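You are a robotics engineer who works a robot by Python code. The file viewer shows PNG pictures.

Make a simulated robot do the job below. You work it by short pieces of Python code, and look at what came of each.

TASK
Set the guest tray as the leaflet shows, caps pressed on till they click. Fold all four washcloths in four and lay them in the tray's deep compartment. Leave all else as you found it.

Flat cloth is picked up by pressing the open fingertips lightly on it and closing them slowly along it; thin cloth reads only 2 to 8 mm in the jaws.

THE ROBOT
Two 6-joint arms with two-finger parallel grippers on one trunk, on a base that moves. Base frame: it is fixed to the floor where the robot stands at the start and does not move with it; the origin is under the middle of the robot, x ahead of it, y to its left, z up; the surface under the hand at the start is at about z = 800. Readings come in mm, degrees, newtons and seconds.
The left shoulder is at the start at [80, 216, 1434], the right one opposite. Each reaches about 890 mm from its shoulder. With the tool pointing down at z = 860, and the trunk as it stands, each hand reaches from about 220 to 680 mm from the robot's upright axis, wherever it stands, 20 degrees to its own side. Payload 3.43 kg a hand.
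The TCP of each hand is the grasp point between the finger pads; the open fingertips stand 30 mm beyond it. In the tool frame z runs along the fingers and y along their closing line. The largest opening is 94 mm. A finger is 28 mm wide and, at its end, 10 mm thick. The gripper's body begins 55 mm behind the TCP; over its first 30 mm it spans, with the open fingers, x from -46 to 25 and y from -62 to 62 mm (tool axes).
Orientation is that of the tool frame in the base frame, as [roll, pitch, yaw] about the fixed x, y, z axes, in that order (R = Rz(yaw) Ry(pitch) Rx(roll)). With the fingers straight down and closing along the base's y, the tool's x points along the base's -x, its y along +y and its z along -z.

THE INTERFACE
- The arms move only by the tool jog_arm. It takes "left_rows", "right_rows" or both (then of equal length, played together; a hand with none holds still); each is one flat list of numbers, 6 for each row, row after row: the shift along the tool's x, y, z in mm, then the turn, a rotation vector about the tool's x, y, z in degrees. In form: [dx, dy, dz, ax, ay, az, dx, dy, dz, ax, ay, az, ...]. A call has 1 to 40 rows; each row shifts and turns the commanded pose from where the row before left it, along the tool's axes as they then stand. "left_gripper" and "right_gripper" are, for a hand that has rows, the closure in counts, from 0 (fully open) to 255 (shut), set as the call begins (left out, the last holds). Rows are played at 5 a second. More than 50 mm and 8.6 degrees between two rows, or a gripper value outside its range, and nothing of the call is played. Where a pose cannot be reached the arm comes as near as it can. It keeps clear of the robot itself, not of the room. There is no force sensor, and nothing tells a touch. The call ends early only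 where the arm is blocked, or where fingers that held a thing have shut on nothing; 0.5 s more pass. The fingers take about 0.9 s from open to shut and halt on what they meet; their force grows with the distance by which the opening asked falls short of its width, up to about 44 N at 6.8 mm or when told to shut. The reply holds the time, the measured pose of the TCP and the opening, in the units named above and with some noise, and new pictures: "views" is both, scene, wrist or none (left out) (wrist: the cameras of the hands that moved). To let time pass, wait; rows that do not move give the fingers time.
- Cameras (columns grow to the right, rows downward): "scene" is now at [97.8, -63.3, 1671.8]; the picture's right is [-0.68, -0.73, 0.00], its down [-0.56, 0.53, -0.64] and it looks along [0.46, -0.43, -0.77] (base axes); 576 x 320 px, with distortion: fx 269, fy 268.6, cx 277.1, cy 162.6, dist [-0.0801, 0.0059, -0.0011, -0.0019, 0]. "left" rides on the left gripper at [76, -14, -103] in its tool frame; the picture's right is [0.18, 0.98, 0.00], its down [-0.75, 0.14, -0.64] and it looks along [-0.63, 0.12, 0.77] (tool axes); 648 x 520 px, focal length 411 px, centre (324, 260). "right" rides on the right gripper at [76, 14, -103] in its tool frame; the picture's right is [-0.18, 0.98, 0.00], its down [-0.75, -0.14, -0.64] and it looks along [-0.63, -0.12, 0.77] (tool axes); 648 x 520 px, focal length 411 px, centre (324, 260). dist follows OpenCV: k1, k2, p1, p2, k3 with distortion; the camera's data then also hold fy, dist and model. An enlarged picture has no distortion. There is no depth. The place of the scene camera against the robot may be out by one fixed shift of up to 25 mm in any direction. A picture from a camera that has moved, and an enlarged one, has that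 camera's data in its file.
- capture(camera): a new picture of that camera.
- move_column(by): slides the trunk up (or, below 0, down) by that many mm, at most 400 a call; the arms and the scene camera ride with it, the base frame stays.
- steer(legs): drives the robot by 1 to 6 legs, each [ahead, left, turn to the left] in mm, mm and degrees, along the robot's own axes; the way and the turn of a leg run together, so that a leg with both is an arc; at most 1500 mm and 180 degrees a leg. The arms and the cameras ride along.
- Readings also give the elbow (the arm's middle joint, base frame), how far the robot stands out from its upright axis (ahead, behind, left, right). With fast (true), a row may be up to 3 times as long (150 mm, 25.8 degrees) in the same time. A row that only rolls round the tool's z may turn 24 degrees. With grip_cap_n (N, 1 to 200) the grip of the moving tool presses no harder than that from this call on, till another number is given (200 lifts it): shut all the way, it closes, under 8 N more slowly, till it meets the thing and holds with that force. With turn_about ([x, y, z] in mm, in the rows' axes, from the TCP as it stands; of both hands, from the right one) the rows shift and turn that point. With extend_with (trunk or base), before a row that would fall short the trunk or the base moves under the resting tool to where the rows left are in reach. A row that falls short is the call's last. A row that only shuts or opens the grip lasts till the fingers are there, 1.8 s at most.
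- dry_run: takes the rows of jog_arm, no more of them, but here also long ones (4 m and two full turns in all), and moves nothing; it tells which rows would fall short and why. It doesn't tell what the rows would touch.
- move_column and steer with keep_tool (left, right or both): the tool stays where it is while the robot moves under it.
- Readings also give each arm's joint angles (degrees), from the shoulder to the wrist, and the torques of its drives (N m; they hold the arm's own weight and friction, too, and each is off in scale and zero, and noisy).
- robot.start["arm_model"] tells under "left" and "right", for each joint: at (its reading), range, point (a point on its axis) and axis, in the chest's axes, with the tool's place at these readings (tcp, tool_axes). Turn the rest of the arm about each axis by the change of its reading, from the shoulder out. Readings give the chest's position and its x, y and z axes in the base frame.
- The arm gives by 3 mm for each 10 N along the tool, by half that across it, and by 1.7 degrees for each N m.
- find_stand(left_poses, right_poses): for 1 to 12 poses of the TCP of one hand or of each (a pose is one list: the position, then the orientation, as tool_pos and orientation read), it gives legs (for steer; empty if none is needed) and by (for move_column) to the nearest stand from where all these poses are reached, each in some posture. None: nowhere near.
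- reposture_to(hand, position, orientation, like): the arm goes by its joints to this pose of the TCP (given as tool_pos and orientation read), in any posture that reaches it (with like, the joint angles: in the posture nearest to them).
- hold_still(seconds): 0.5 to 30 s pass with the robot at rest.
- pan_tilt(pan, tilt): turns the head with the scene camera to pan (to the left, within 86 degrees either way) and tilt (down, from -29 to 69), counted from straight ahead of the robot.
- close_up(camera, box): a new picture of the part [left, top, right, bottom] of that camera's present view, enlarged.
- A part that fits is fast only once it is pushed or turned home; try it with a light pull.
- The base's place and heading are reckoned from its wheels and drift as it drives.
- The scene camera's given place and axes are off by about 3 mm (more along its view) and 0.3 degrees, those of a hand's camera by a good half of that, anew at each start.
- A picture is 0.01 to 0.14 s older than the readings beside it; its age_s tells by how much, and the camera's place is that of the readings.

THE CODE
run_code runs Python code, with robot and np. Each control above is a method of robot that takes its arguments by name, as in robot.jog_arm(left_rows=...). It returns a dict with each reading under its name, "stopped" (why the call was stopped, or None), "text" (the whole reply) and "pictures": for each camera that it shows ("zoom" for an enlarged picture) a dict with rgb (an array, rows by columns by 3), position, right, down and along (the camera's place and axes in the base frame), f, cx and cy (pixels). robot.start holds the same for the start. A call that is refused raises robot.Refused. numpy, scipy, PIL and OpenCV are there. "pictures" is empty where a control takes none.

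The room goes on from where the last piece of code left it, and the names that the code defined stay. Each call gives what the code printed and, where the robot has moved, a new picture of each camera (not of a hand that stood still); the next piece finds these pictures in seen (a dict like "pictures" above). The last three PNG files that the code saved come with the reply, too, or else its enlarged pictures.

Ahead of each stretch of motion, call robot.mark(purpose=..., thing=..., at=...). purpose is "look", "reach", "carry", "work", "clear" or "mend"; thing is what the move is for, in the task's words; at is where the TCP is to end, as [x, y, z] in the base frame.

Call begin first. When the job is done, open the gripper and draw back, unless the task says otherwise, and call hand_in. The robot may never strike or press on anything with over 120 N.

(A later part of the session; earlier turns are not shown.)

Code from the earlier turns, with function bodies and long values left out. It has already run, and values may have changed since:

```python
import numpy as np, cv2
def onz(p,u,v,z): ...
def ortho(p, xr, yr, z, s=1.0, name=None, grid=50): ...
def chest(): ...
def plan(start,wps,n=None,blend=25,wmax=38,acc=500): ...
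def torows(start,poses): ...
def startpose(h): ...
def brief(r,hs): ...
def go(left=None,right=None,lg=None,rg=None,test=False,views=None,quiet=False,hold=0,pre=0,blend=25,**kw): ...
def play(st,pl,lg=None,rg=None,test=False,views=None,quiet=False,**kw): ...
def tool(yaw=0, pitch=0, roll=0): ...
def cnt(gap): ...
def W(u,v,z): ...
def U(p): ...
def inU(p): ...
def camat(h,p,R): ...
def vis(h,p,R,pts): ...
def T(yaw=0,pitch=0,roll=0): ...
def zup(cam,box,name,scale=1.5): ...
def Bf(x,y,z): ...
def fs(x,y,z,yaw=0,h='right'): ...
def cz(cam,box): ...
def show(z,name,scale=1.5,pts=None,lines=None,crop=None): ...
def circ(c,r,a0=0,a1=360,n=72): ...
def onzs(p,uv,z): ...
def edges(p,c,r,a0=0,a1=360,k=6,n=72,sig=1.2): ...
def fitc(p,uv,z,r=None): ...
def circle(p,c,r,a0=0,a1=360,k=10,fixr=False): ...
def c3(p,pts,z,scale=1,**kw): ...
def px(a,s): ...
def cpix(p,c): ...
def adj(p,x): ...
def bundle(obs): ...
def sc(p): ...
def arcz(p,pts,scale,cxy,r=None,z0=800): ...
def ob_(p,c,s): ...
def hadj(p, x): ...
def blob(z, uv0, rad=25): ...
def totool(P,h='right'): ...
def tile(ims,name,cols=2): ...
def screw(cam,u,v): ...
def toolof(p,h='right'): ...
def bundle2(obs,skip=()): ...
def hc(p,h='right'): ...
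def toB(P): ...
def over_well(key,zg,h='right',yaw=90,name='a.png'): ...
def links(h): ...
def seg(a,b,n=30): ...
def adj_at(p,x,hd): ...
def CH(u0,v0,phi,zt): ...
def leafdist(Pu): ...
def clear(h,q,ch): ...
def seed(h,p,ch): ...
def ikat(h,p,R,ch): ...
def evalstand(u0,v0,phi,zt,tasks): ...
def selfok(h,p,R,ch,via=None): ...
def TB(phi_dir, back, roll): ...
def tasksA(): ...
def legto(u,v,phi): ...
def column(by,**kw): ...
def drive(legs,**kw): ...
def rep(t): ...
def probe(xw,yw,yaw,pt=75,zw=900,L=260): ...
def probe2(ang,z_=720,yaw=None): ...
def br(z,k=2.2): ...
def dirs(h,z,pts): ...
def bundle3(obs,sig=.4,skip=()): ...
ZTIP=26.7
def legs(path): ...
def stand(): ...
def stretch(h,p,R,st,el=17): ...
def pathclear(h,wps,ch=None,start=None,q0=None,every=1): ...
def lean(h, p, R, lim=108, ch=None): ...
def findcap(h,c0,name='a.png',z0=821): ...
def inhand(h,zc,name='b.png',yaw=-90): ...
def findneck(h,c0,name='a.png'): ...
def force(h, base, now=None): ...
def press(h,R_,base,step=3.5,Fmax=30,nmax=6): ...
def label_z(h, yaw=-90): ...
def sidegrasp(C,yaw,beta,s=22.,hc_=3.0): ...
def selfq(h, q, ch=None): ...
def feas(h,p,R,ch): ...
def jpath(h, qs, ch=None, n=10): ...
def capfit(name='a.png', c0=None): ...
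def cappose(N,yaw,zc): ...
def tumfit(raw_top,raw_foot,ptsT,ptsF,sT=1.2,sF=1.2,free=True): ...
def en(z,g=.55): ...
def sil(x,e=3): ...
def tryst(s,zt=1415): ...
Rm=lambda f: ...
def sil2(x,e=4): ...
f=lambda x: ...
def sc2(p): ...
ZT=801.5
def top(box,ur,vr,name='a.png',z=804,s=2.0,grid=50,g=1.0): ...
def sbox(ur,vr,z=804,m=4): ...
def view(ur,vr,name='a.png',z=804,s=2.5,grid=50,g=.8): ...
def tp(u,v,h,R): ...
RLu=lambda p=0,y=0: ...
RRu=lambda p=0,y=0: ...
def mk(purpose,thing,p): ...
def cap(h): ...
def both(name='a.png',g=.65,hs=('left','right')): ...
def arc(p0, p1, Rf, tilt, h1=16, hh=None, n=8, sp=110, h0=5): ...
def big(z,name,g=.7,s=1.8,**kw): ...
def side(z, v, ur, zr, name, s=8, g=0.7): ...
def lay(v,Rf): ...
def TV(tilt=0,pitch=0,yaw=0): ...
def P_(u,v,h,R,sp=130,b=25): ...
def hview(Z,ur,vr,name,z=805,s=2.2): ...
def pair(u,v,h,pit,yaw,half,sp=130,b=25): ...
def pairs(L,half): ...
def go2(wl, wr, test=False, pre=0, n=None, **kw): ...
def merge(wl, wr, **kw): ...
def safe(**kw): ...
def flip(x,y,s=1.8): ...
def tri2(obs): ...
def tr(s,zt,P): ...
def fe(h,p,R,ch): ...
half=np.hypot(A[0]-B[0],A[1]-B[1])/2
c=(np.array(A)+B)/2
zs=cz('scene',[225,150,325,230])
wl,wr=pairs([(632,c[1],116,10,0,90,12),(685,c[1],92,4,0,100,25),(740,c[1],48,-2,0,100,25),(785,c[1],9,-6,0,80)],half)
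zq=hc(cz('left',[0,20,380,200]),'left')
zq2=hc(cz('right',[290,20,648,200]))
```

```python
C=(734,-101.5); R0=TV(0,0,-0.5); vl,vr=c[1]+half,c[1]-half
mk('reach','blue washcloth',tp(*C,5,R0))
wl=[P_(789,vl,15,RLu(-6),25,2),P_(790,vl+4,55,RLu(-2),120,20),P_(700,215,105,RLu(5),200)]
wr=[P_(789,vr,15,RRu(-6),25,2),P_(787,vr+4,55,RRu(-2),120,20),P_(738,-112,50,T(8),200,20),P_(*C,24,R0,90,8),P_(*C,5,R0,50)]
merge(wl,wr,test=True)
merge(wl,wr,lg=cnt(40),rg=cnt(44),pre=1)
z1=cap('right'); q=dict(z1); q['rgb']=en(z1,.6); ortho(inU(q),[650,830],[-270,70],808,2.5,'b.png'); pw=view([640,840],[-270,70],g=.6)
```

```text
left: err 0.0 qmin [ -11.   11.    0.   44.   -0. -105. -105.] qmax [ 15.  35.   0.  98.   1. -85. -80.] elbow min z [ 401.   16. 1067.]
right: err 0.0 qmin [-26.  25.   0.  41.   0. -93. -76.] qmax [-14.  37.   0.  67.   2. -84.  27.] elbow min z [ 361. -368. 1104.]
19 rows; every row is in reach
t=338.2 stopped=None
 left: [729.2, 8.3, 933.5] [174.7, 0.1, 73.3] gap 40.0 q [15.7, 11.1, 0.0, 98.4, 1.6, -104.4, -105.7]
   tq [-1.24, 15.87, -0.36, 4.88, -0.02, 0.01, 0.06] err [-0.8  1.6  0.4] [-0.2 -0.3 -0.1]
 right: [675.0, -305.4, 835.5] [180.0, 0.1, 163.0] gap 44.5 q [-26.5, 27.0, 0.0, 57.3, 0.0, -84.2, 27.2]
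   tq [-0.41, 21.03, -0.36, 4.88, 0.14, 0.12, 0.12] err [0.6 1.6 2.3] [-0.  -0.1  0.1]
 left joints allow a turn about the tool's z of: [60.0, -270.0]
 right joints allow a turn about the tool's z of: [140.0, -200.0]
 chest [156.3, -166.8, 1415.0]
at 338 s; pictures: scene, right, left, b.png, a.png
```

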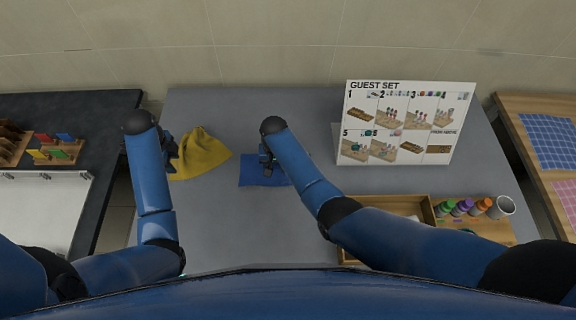

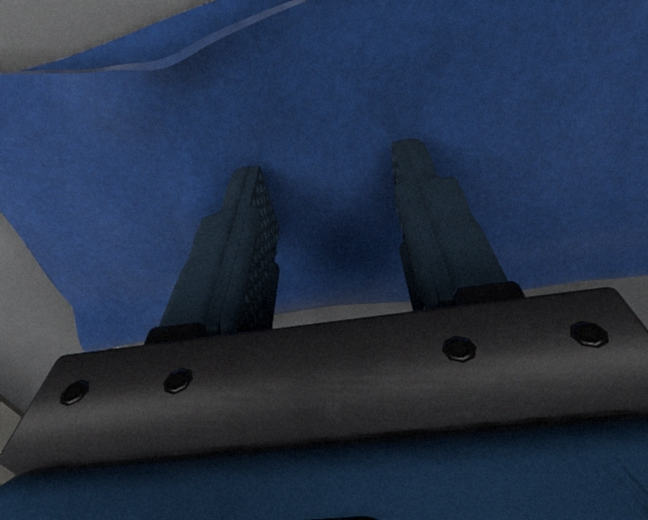

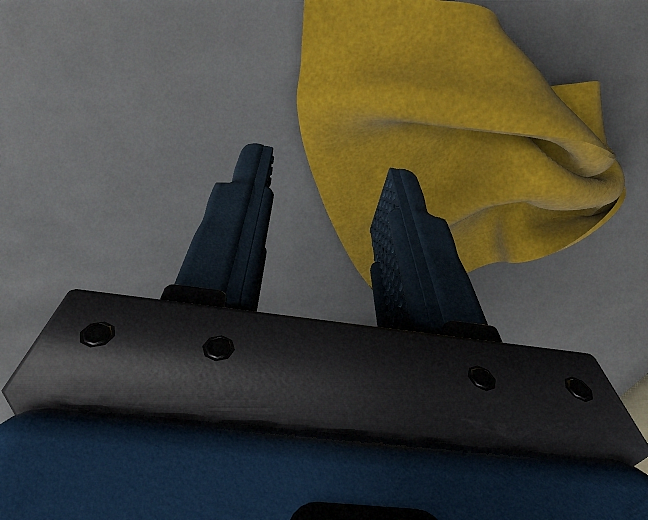

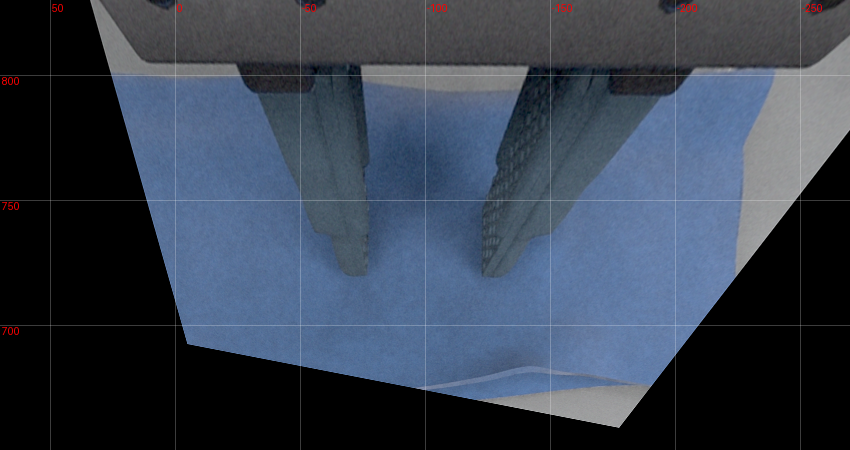

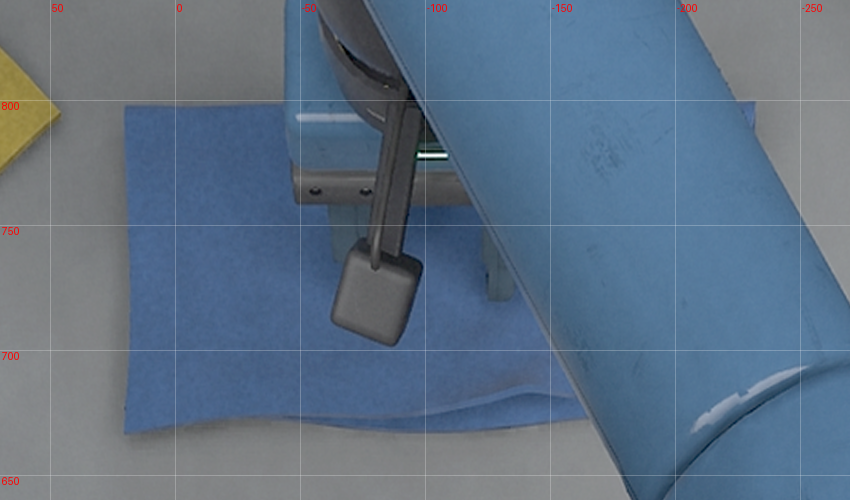

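```python
mk('work','blue washcloth',tp(700,-120,145,R0))
go(right=[],rg=255,grip_cap_n=7.5)
z2=cap('right'); big(z2,'b.png',.5,1.5)
st=stand()
for zt in (1415,1470):
    ch=CH(*st,zt); print(zt)
    for p in [(540,-220,142),(510,-296,140),(505,-360,137),(503,-420,135),(500,-470,128),(498,-515,92),(497,-556,52)]:
        print(p,' '.join(f"{t},{pi}:{fe('right',tp(*p,TV(t,pi)),TV(t,pi),ch)}" for t,pi in [(0,0),(0,6),(0,12),(0,18),(-8,6),(-8,12),(-16,6)]))
```

```text
t=341.2 stopped=None
 right: [675.3, -305.0, 835.6] [-180.0, 0.1, 162.8] gap 12.5 q [-26.5, 27.0, 0.0, 57.3, 0.0, -84.2, 27.4]
   tq [0.98, 20.17, -0.35, 4.76, -0.13, -0.21, 0.07] err [0.9 2.  2.4] [-0.  -0.1 -0.1]
 right joints allow a turn about the tool's z of: [140.0, -200.0]
 chest [156.8, -166.5, 1414.9]
1415
(540, -220, 142) 0,0:r 0,6:w 0,12:. 0,18:. -8,6:r -8,12:. -16,6:r
(510, -296, 140) 0,0:r 0,6:. 0,12:. 0,18:. -8,6:. -8,12:. -16,6:r
(505, -360, 137) 0,0:r 0,6:. 0,12:. 0,18:. -8,6:. -8,12:. -16,6:.
(503, -420, 135) 0,0:r 0,6:. 0,12:S 0,18:S -8,6:. -8,12:. -16,6:.
(500, -470, 128) 0,0:r 0,6:. 0,12:S 0,18:S -8,6:. -8,12:S -16,6:.
(498, -515, 92) 0,0:. 0,6:. 0,12:S 0,18:S -8,6:. -8,12:S -16,6:S
(497, -556, 52) 0,0:. 0,6:. 0,12:. 0,18:. -8,6:. -8,12:S -16,6:S
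1470
(540, -220, 142) 0,0:. 0,6:. 0,12:. 0,18:. -8,6:. -8,12:. -16,6:.
(510, -296, 140) 0,0:. 0,6:. 0,12:. 0,18:. -8,6:. -8,12:. -16,6:.
(505, -360, 137) 0,0:. 0,6:. 0,12:. 0,18:. -8,6:. -8,12:. -16,6:.
(503, -420, 135) 0,0:. 0,6:. 0,12:S 0,18:S -8,6:. -8,12:S -16,6:.
(500, -470, 128) 0,0:. 0,6:S 0,12:S 0,18:S -8,6:S -8,12:S -16,6:.
(498, -515, 92) 0,0:. 0,6:. 0,12:S 0,18:S -8,6:S -8,12:S -16,6:S
(497, -556, 52) 0,0:. 0,6:. 0,12:. 0,18:. -8,6:. -8,12:S -16,6:S
at 341 s; pictures: scene, right, b.png
```

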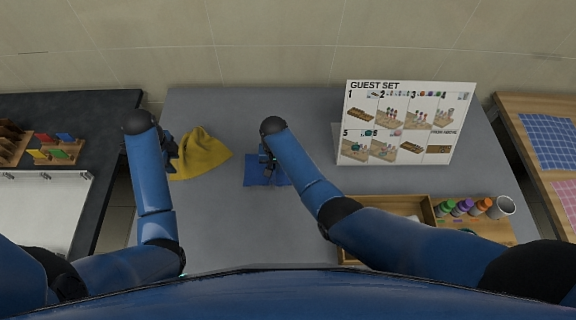

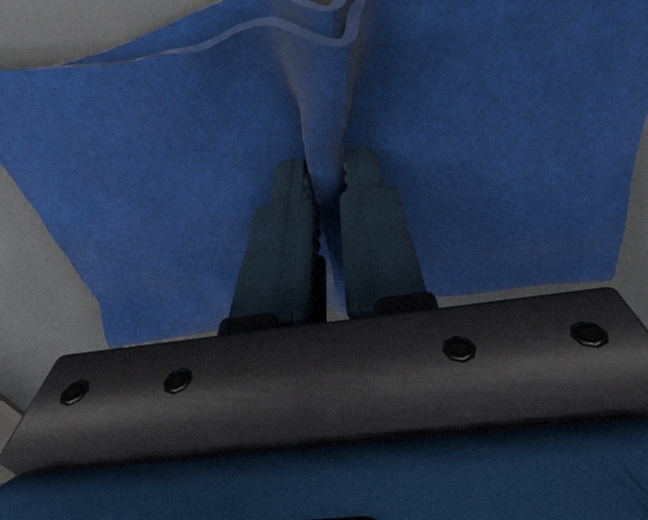

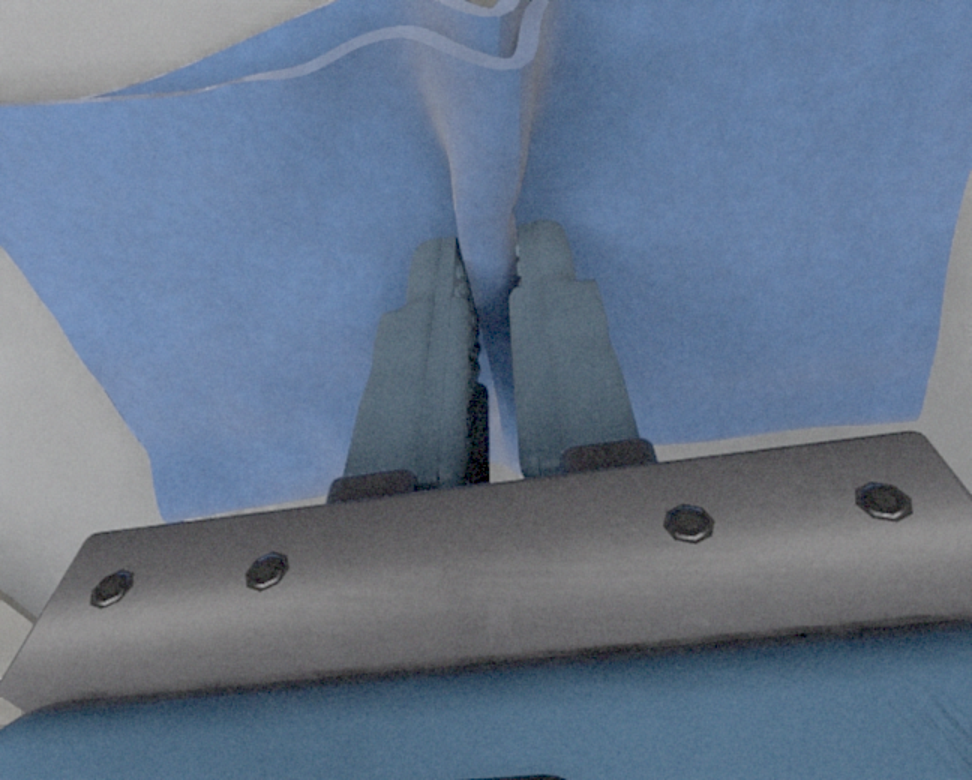

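```python
wr=[P_(734,-101.5,40,R0,90,15),P_(722,-104,145,TV(0,5),140,30),P_(545,-195,140,TV(0,11),170,50),P_(510,-296,136,TV(0,9),120),P_(503,-420,132,TV(0,7),100),P_(500,-470,124,TV(0,5),80),P_(498,-515,88,TV(0,2),80),P_(497,-547,56,TV(0,0),70)]
if safe(right=wr):
    print(len(plan(startpose('right'),wr)),pathclear('right',wr))
    mk('carry','blue washcloth',wr[-1][0])
    go(right=wr,rg=255,grip_cap_n=20,pre=2)
    z1=cap('right'); big(z1,'b.png',.5,1.5); zq=cz('scene',[330,190,450,270]); big(zq,'a.png',.6,2)
```

```text
33 ({'fore': 228, 'elb': 358, 'wr': 199, 'hand': 168, 'wall': 360, 'err': -0.0}, array([  45.,   -7.,    0.,  111.,   -0., -104.,  -45.]))
t=348.6 stopped=None
 right: [320.9, -665.7, 884.8] [179.9, 0.1, 163.3] gap 7.0 q [45.2, -7.5, 0.0, 111.2, 0.2, -103.6, -44.7]
   tq [-0.28, 8.82, -0.3, 6.99, -0.1, 0.0, 0.13] err [0.9 0.5 0.6] [ 0.1 -0.1 -0.1]
 right joints allow a turn about the tool's z of: [210.0, -120.0]
 chest [157.3, -167.3, 1414.9]
at 349 s; pictures: scene, right, b.png, a.png
```

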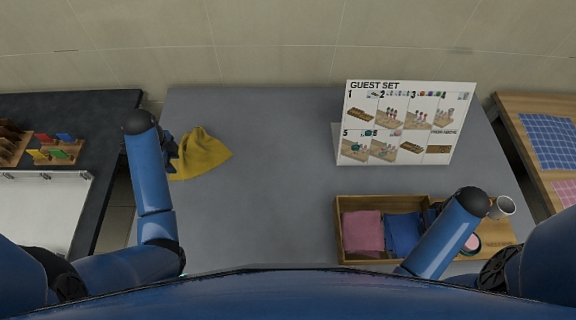

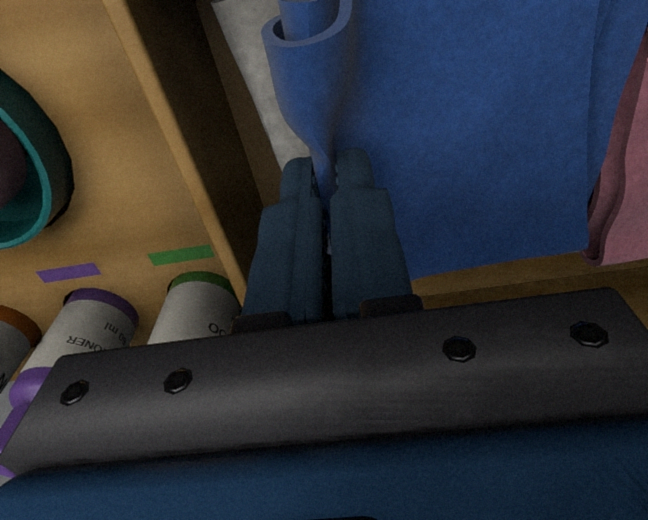

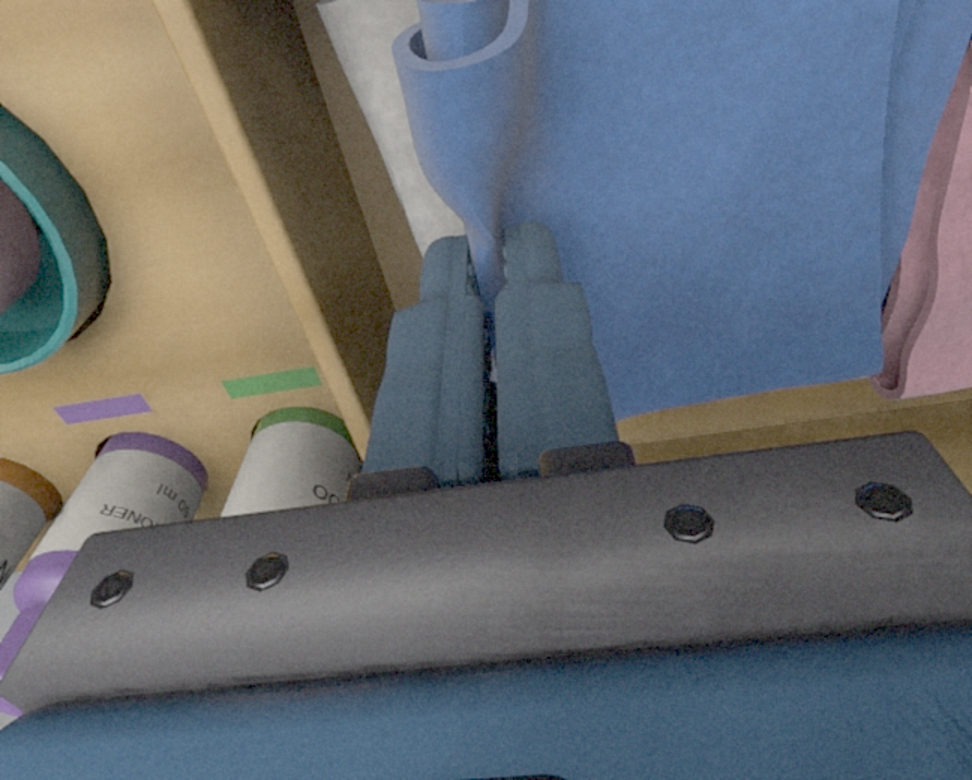

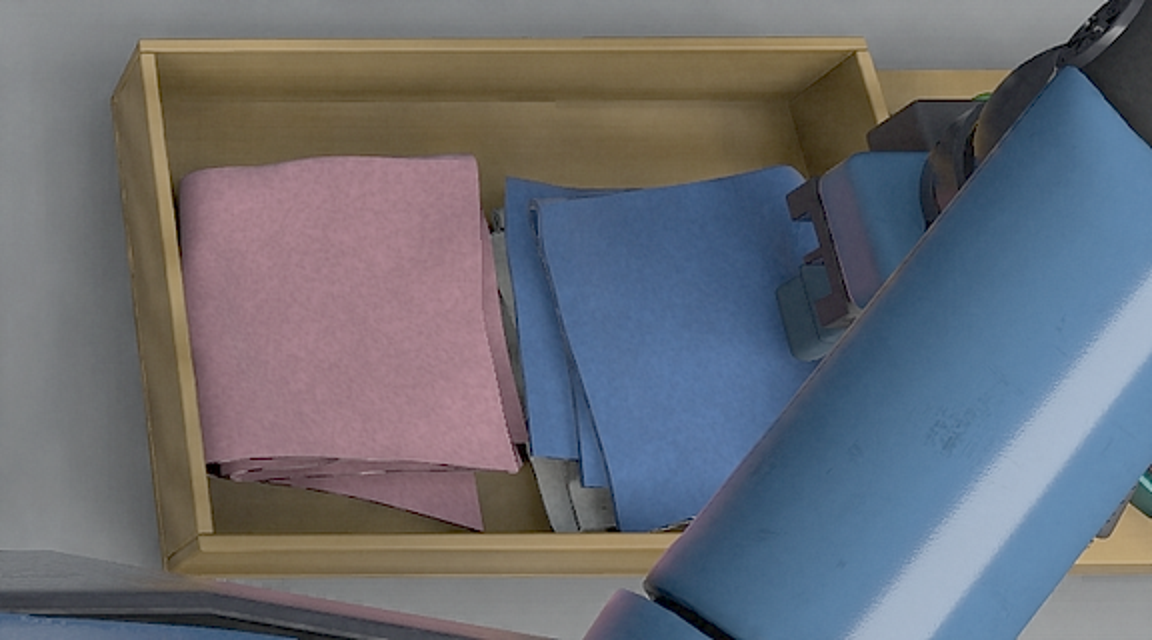

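```python
print(U(onz(z1,207,28,807)),U(onz(z1,276,190,807)))
go(right=[P_(495,-554,47,TV(5),35)],quiet=True)
mk('clear','blue washcloth',tp(500,-530,110,TV(0)))
go(right=[P_(495,-554,54,TV(5),30,3),P_(496,-556,85,TV(3),90,15),P_(498,-535,112,TV(0,3),110)],rg=cnt(20),pre=2)
z2=cap('right'); big(z2,'b.png',.5,1.5); zq=cz('scene',[330,190,450,270]); big(zq,'a.png',.6,2)
```

```text
[ 446.76356742 -585.50874479  807.        ] [ 521.64810166 -577.73436143  807.        ]
t=351.9 stopped=None
 right: [323.8, -653.5, 940.5] [-180.0, 2.8, 163.4] gap 19.8 q [44.8, -8.2, 0.0, 122.1, 2.1, -111.8, -43.6]
   tq [0.23, 8.86, -0.23, 6.22, 0.08, -0.01, 0.09] err [0.7 1.1 0.3] [0.1 0.2 0. ]
 right joints allow a turn about the tool's z of: [210.0, -120.0]
 chest [157.2, -167.1, 1414.9]
at 352 s; pictures: scene, right, b.png, a.png
```

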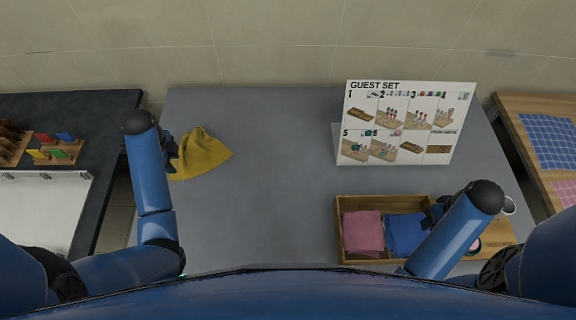

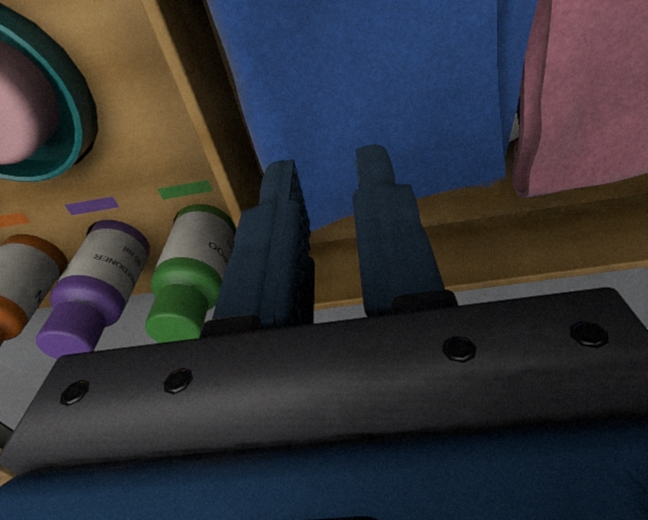

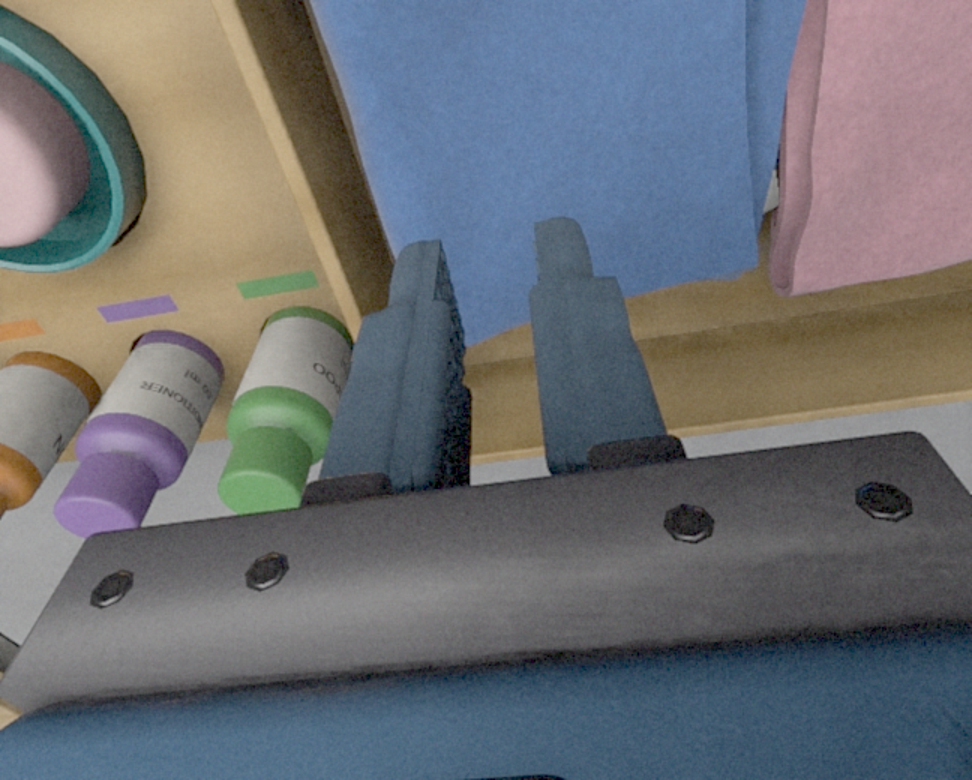

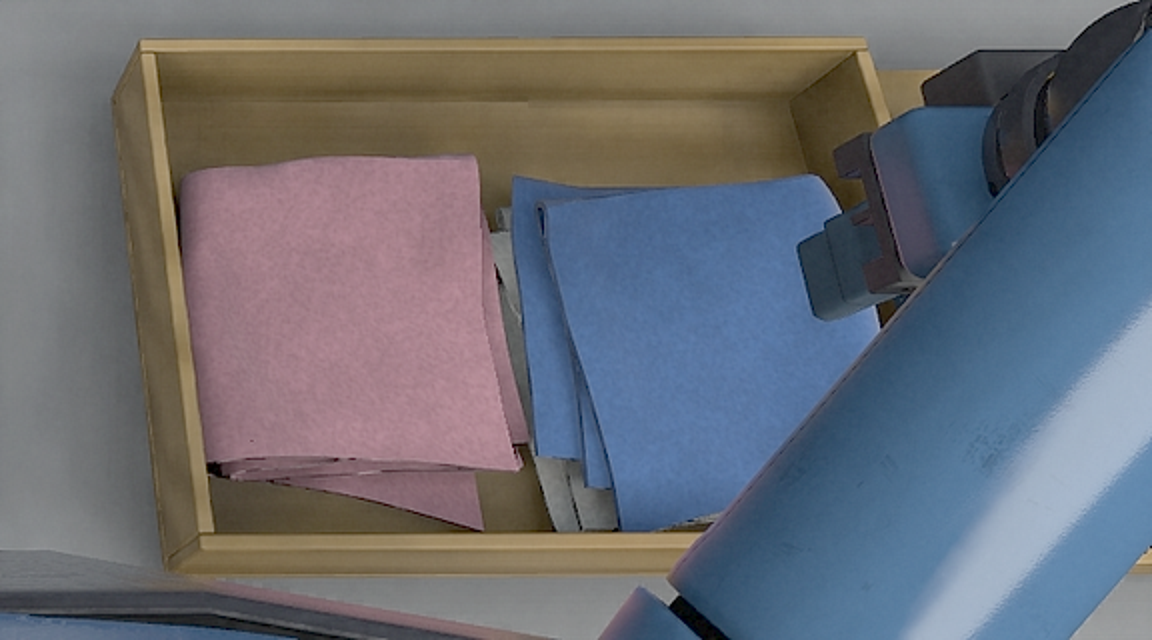

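```python
zl_=cap('left'); q=dict(zl_); q['rgb']=en(zl_,.7); ortho(inU(q),[650,960],[20,340],804,2.6,'b.png')
py=view([650,960],[20,340],'a.png',s=2.6)
```

```text
at 352 s; pictures: b.png, a.png
```

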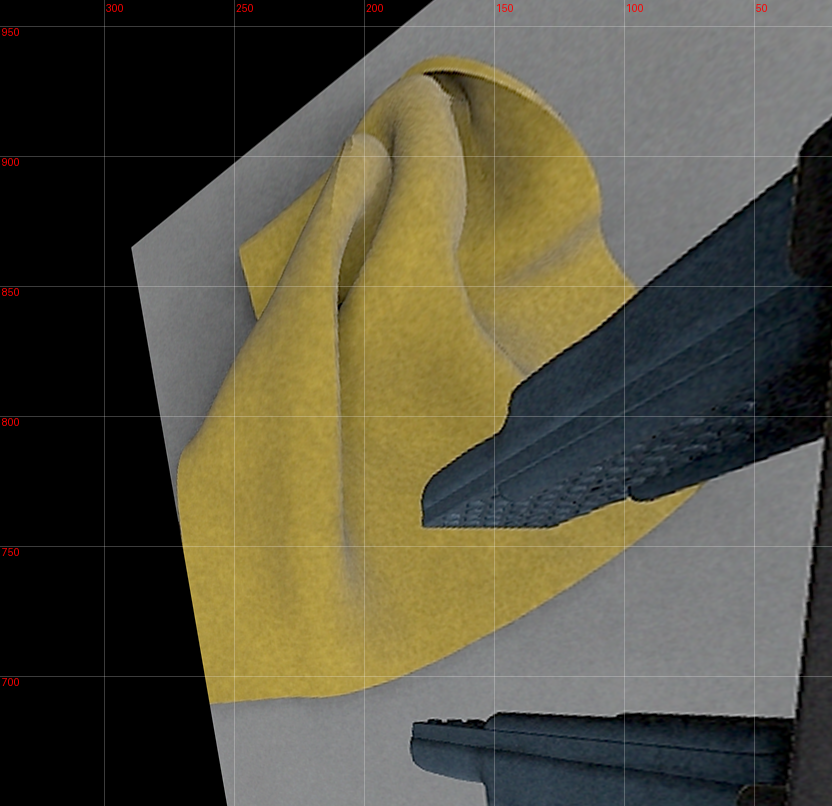

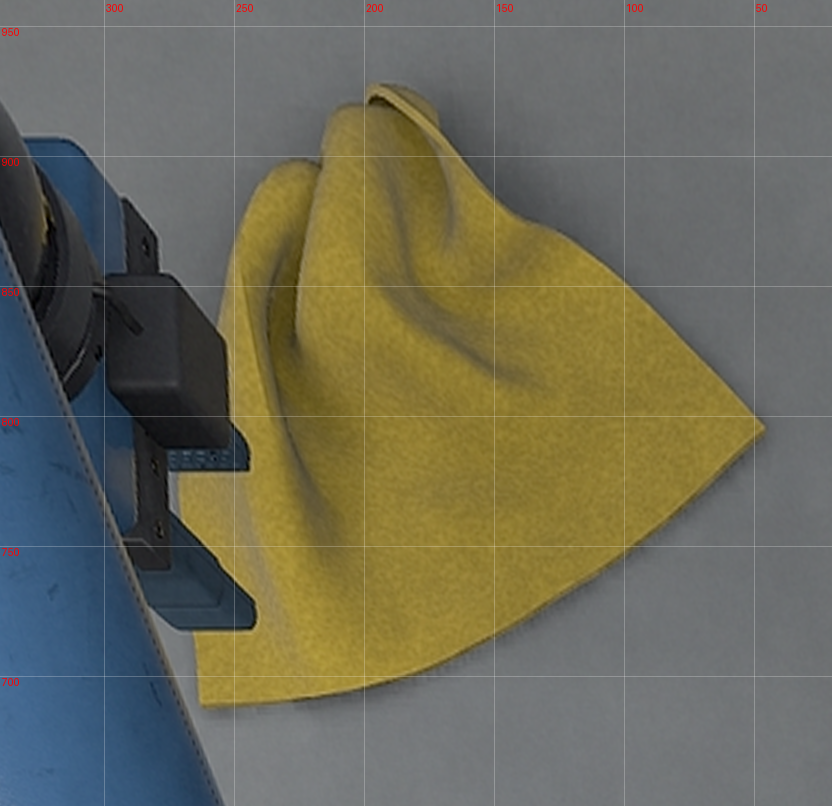

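```python
def cp(u,v,h,R): return W(u,v,ZT+h)-R@np.array([13.5,0,ZTIP])     # TCP for the fingertips' camera-side corner
RY=T(40,33); A=(718,248); B=(789,78.5); RA=RLu(0,3)
wl=[P_(714,244,45,RLu(1,3),150,20),P_(*A,2,RA,60)]
wr=[P_(540,-330,125,T(10,10),230,60),(cp(680,-40,100,T(32,25)),T(32,25),230,60),(cp(780,70,35,RY),RY,160,18),(cp(*B,2,RY),RY,55)]
go(left=wl,right=wr,test=True)
if safe(left=wl,right=wr):
    mk('reach','yellow washcloth',wr[-1][0])
    go(left=wl,right=wr,lg=cnt(34),rg=cnt(32))
    Z=both('a.png'); zq=cz('scene',[330,190,450,270]); big(zq,'b.png',.6,2)
```

```text
left: err 0.0 qmin [  15.   11.    0.   70.    0. -104. -105.] qmax [  18.   18.    0.   98.    1.  -88. -105.] elbow min z [ 402.   16. 1067.]
right: err 0.0 qmin [ -38.  -19.    0.   29.   -2. -111.  -43.] qmax [ 43.  39.   0. 133.   4. -35.   5.] elbow min z [ 180. -395. 1051.]
22 rows; every row is in reach
t=356.8 stopped=None
 left: [759.1, 33.7, 833.0] [179.6, 0.2, 76.5] gap 33.9 q [18.3, 18.3, 0.0, 70.2, 0.3, -88.3, -105.6]
   tq [-0.72, 16.68, 0.24, 4.1, -0.45, -0.05, -0.08] err [0.2 1.2 2.8] [-0.3 -0.3  0.1]
 right: [775.7, -150.1, 835.2] [-179.8, 33.1, -156.2] gap 32.0 q [-38.2, 39.3, 0.0, 28.9, 1.4, -35.2, -2.7]
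   tq [0.13, 25.23, -0.24, 4.87, -0.01, 0.49, 0.1] err [0.1 1.4 2. ] [-0.1 -0.2  0.3]
 left joints allow a turn about the tool's z of: [60.0, -270.0]
 right joints allow a turn about the tool's z of: [170.0, -170.0]
 chest [155.4, -167.2, 1415.0]
at 357 s; pictures: scene, right, left, a.png, b.png
```

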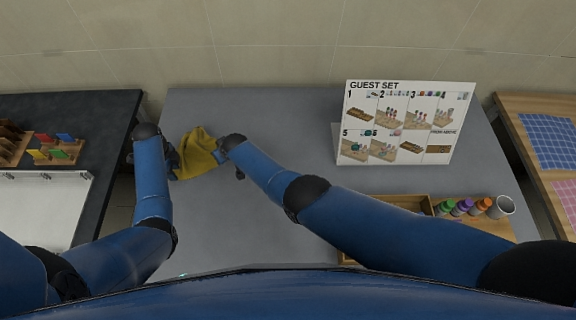

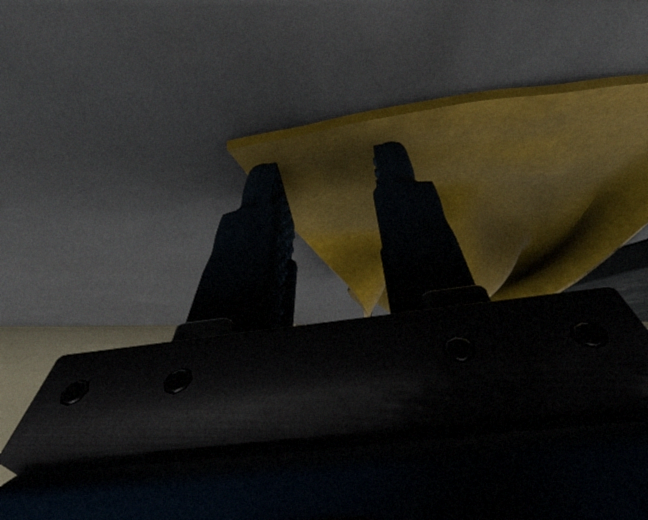

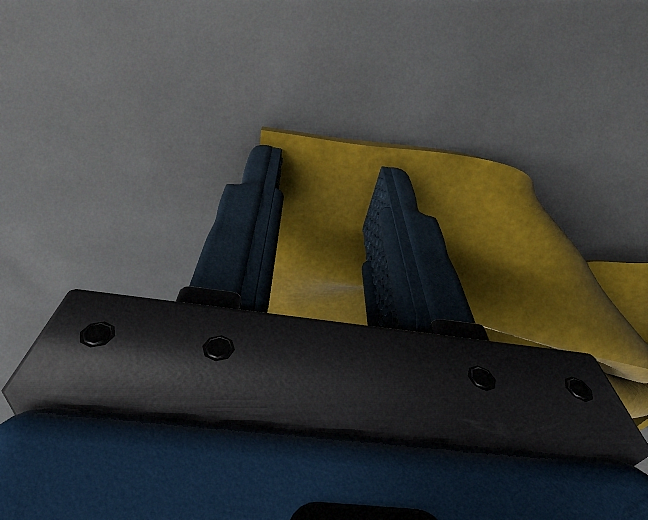

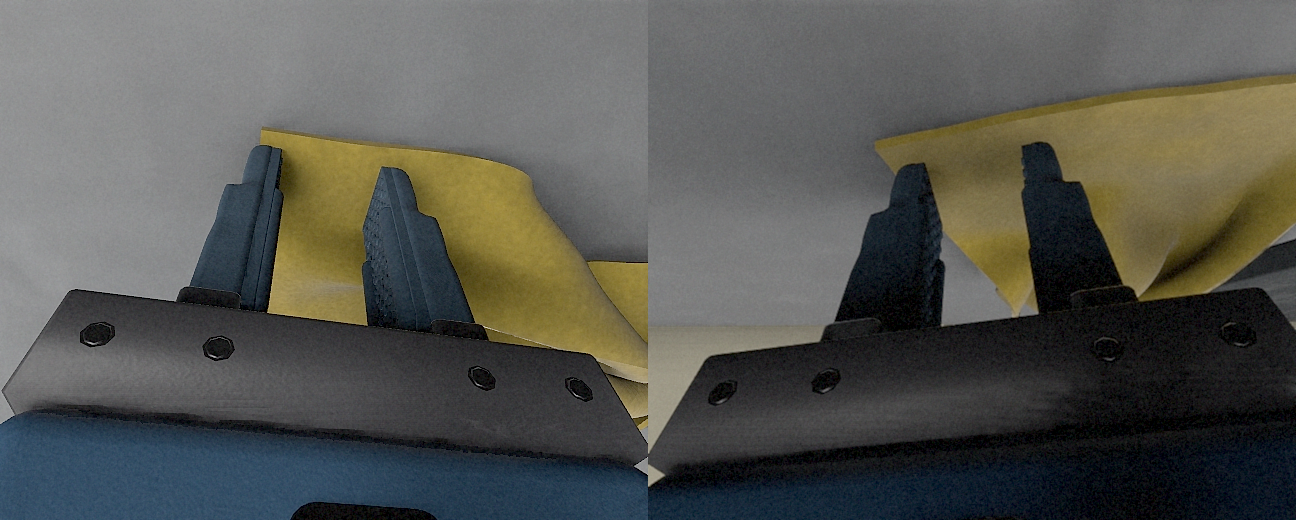

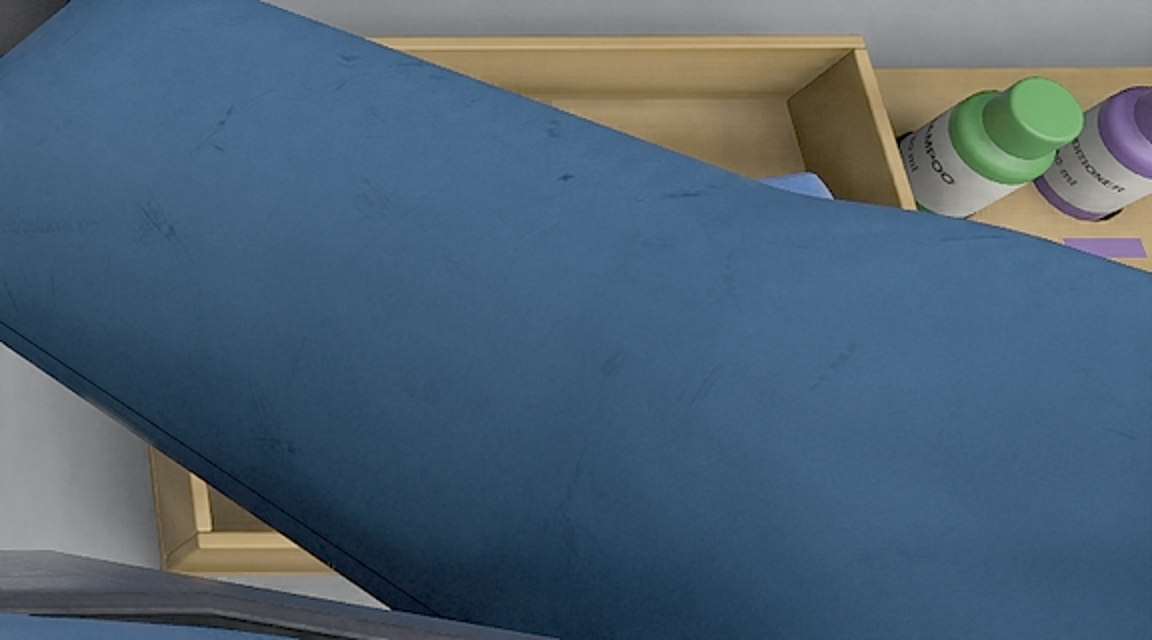

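```python
mk('work','yellow washcloth',tp(760,-80,280,T(0,45)))
go(left=[],right=[],lg=255,rg=255,grip_cap_n=7.5)
Z=both('a.png',.55)
```

```text
t=359.5 stopped=None
 left: [759.4, 33.7, 833.0] [179.8, 0.2, 76.5] gap 3.5 q [18.3, 18.4, 0.0, 70.2, 0.3, -88.4, -105.6]
   tq [-0.63, 17.57, 0.04, 3.6, -0.01, -0.06, -0.06] err [0.5 1.2 2.8] [-0.2 -0.1  0.1]
 right: [775.7, -149.2, 835.4] [-179.7, 33.3, -156.4] gap 4.5 q [-38.4, 39.0, 0.0, 29.7, 0.9, -35.4, -1.9]
   tq [0.78, 24.44, -0.09, 5.15, -0.01, 0.37, 0.1] err [0.1 2.3 2.2] [-0.1 -0.4  0. ]
 left joints allow a turn about the tool's z of: [60.0, -270.0]
 right joints allow a turn about the tool's z of: [170.0, -170.0]
 chest [155.9, -166.9, 1414.9]
at 359 s; pictures: scene, right, left, a.png
```

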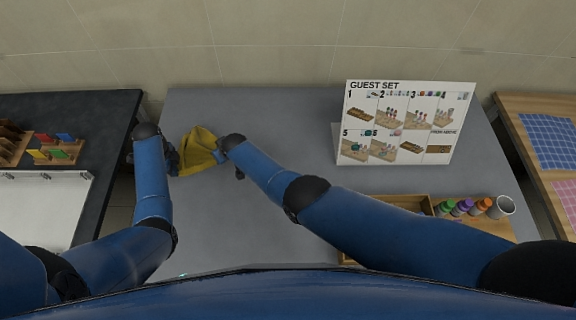

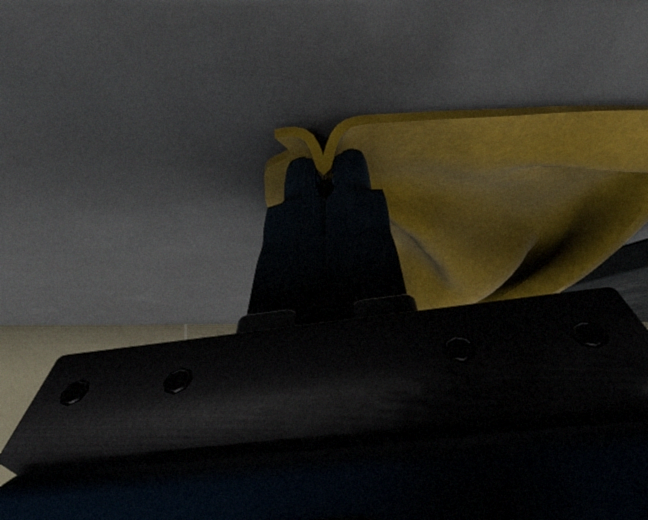

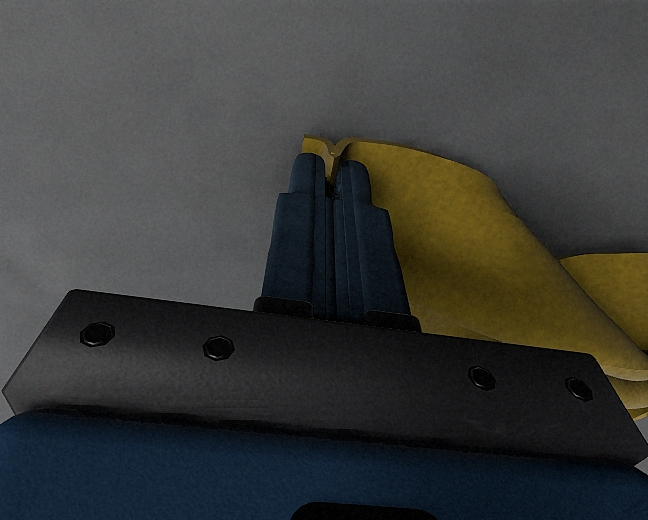

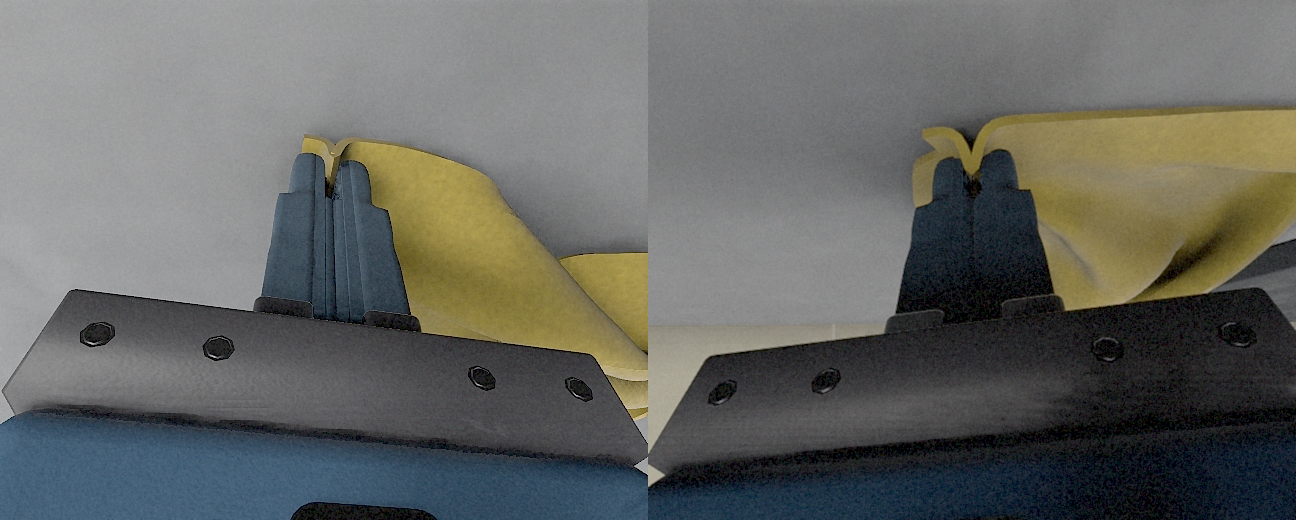

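```python
def ypair(u,v,h,yaw,pl_,pr_,dyl=0,dyr=0,half=93,sp=150,b=30):
    d=np.array([-np.sin(np.radians(yaw)),np.cos(np.radians(yaw))])*half; c=np.array([u,v])
    RL_=RLu(pl_,yaw+dyl); RR_=T(yaw+dyr,pr_)
    return P_(*(c+d),h,RL_,sp,b),(cp(*(c-d),h,RR_),RR_,sp,b)
c=(np.array(A)+B)/2; y0=np.degrees(np.arctan2(B[0]-A[0],A[1]-B[1])); print(c,y0)
L=[ypair(*c,45,y0,3,33,3-y0,40-y0,92,100,15),ypair(770,125,190,16,20,33,-10,10,93,170,50),ypair(790,-30,275,0,30,33,0,0,93,170)]
wl=[a for a,b in L]; wr=[b for a,b in L]
go2(wl,wr,test=True)
L2=[ypair(775,-30,222,0,28,33,sp=110,b=20),ypair(690,-30,150,0,22,33,sp=140),ypair(600,-30,62,0,15,33,sp=130),ypair(535,-30,7,0,8,33,sp=90)]
for a,b in L2: print(feas('left',a[0],a[1],chest()),feas('right',b[0],b[1],chest()))
```

```text
[753.5  163.25] 22.72778905975034
spacing 180.94804884161002 186.48927583107826
left: err 0.0 qmin [  -6.   12.    0.   73.   -3. -104. -106.] qmax [ 18.  18.   0. 116.   3. -90. -86.] elbow min z [ 406.   13. 1069.]
right: err 0.0 qmin [ -38.   24.    0.   36.  -15. -100.   -2.] qmax [-27.  37.   0. 106.   1. -40.  21.] elbow min z [ 351. -361. 1100.]
13 rows; every row is in reach
[-6, 13, 0, 114, -3, -98, -85] [-28, 18, 0, 105, -15, -93, 24]
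None [-35, 3, 0, 111, -18, -87, 31]
[-9, -14, 0, 116, -2, -88, -82] [-45, -10, 0, 109, -23, -76, 46]
[-10, -20, 0, 112, -1, -84, -80] [-55, -16, 0, 104, -28, -71, 61]
at 359 s; pictures: scene
```

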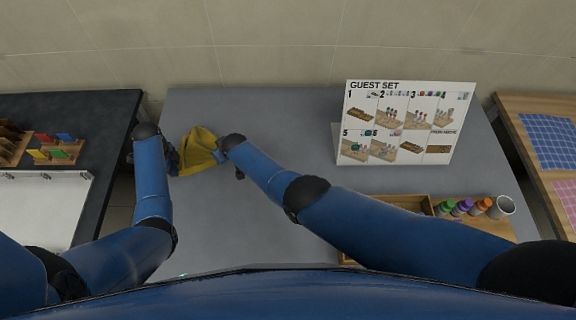

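```python
go2(wl,wr,pre=1,lg=255,rg=255,grip_cap_n=20)
Z=both('b.png',.55); zs=cz('scene',[180,90,340,200]); big(zs,'a.png',.7,2)
```

```text
t=362.7 stopped=None
 left: [762.5, -160.9, 1100.9] [150.0, 0.4, 73.4] gap 3.8 q [-5.6, 18.0, 0.0, 116.7, -2.4, -104.8, -85.9]
   tq [0.35, 17.33, -0.1, 4.99, -0.79, 0.35, -0.01] err [0.2 0.6 1.3] [-0.4  0.1 -0. ]
 right: [718.6, -340.0, 1106.1] [180.0, 33.0, 163.7] gap 3.5 q [-27.6, 24.0, 0.0, 106.7, -14.9, -100.4, 20.9]
   tq [1.3, 22.43, -0.26, 6.04, -0.62, 0.53, 0.12] err [-0.2  2.6 -0.1] [ 0.  -0.   0.3]
 left joints allow a turn about the tool's z of: [80.0, -250.0]
 right joints allow a turn about the tool's z of: [150.0, -190.0]
 chest [157.3, -166.9, 1414.9]
at 363 s; pictures: scene, right, left, b.png, a.png
```

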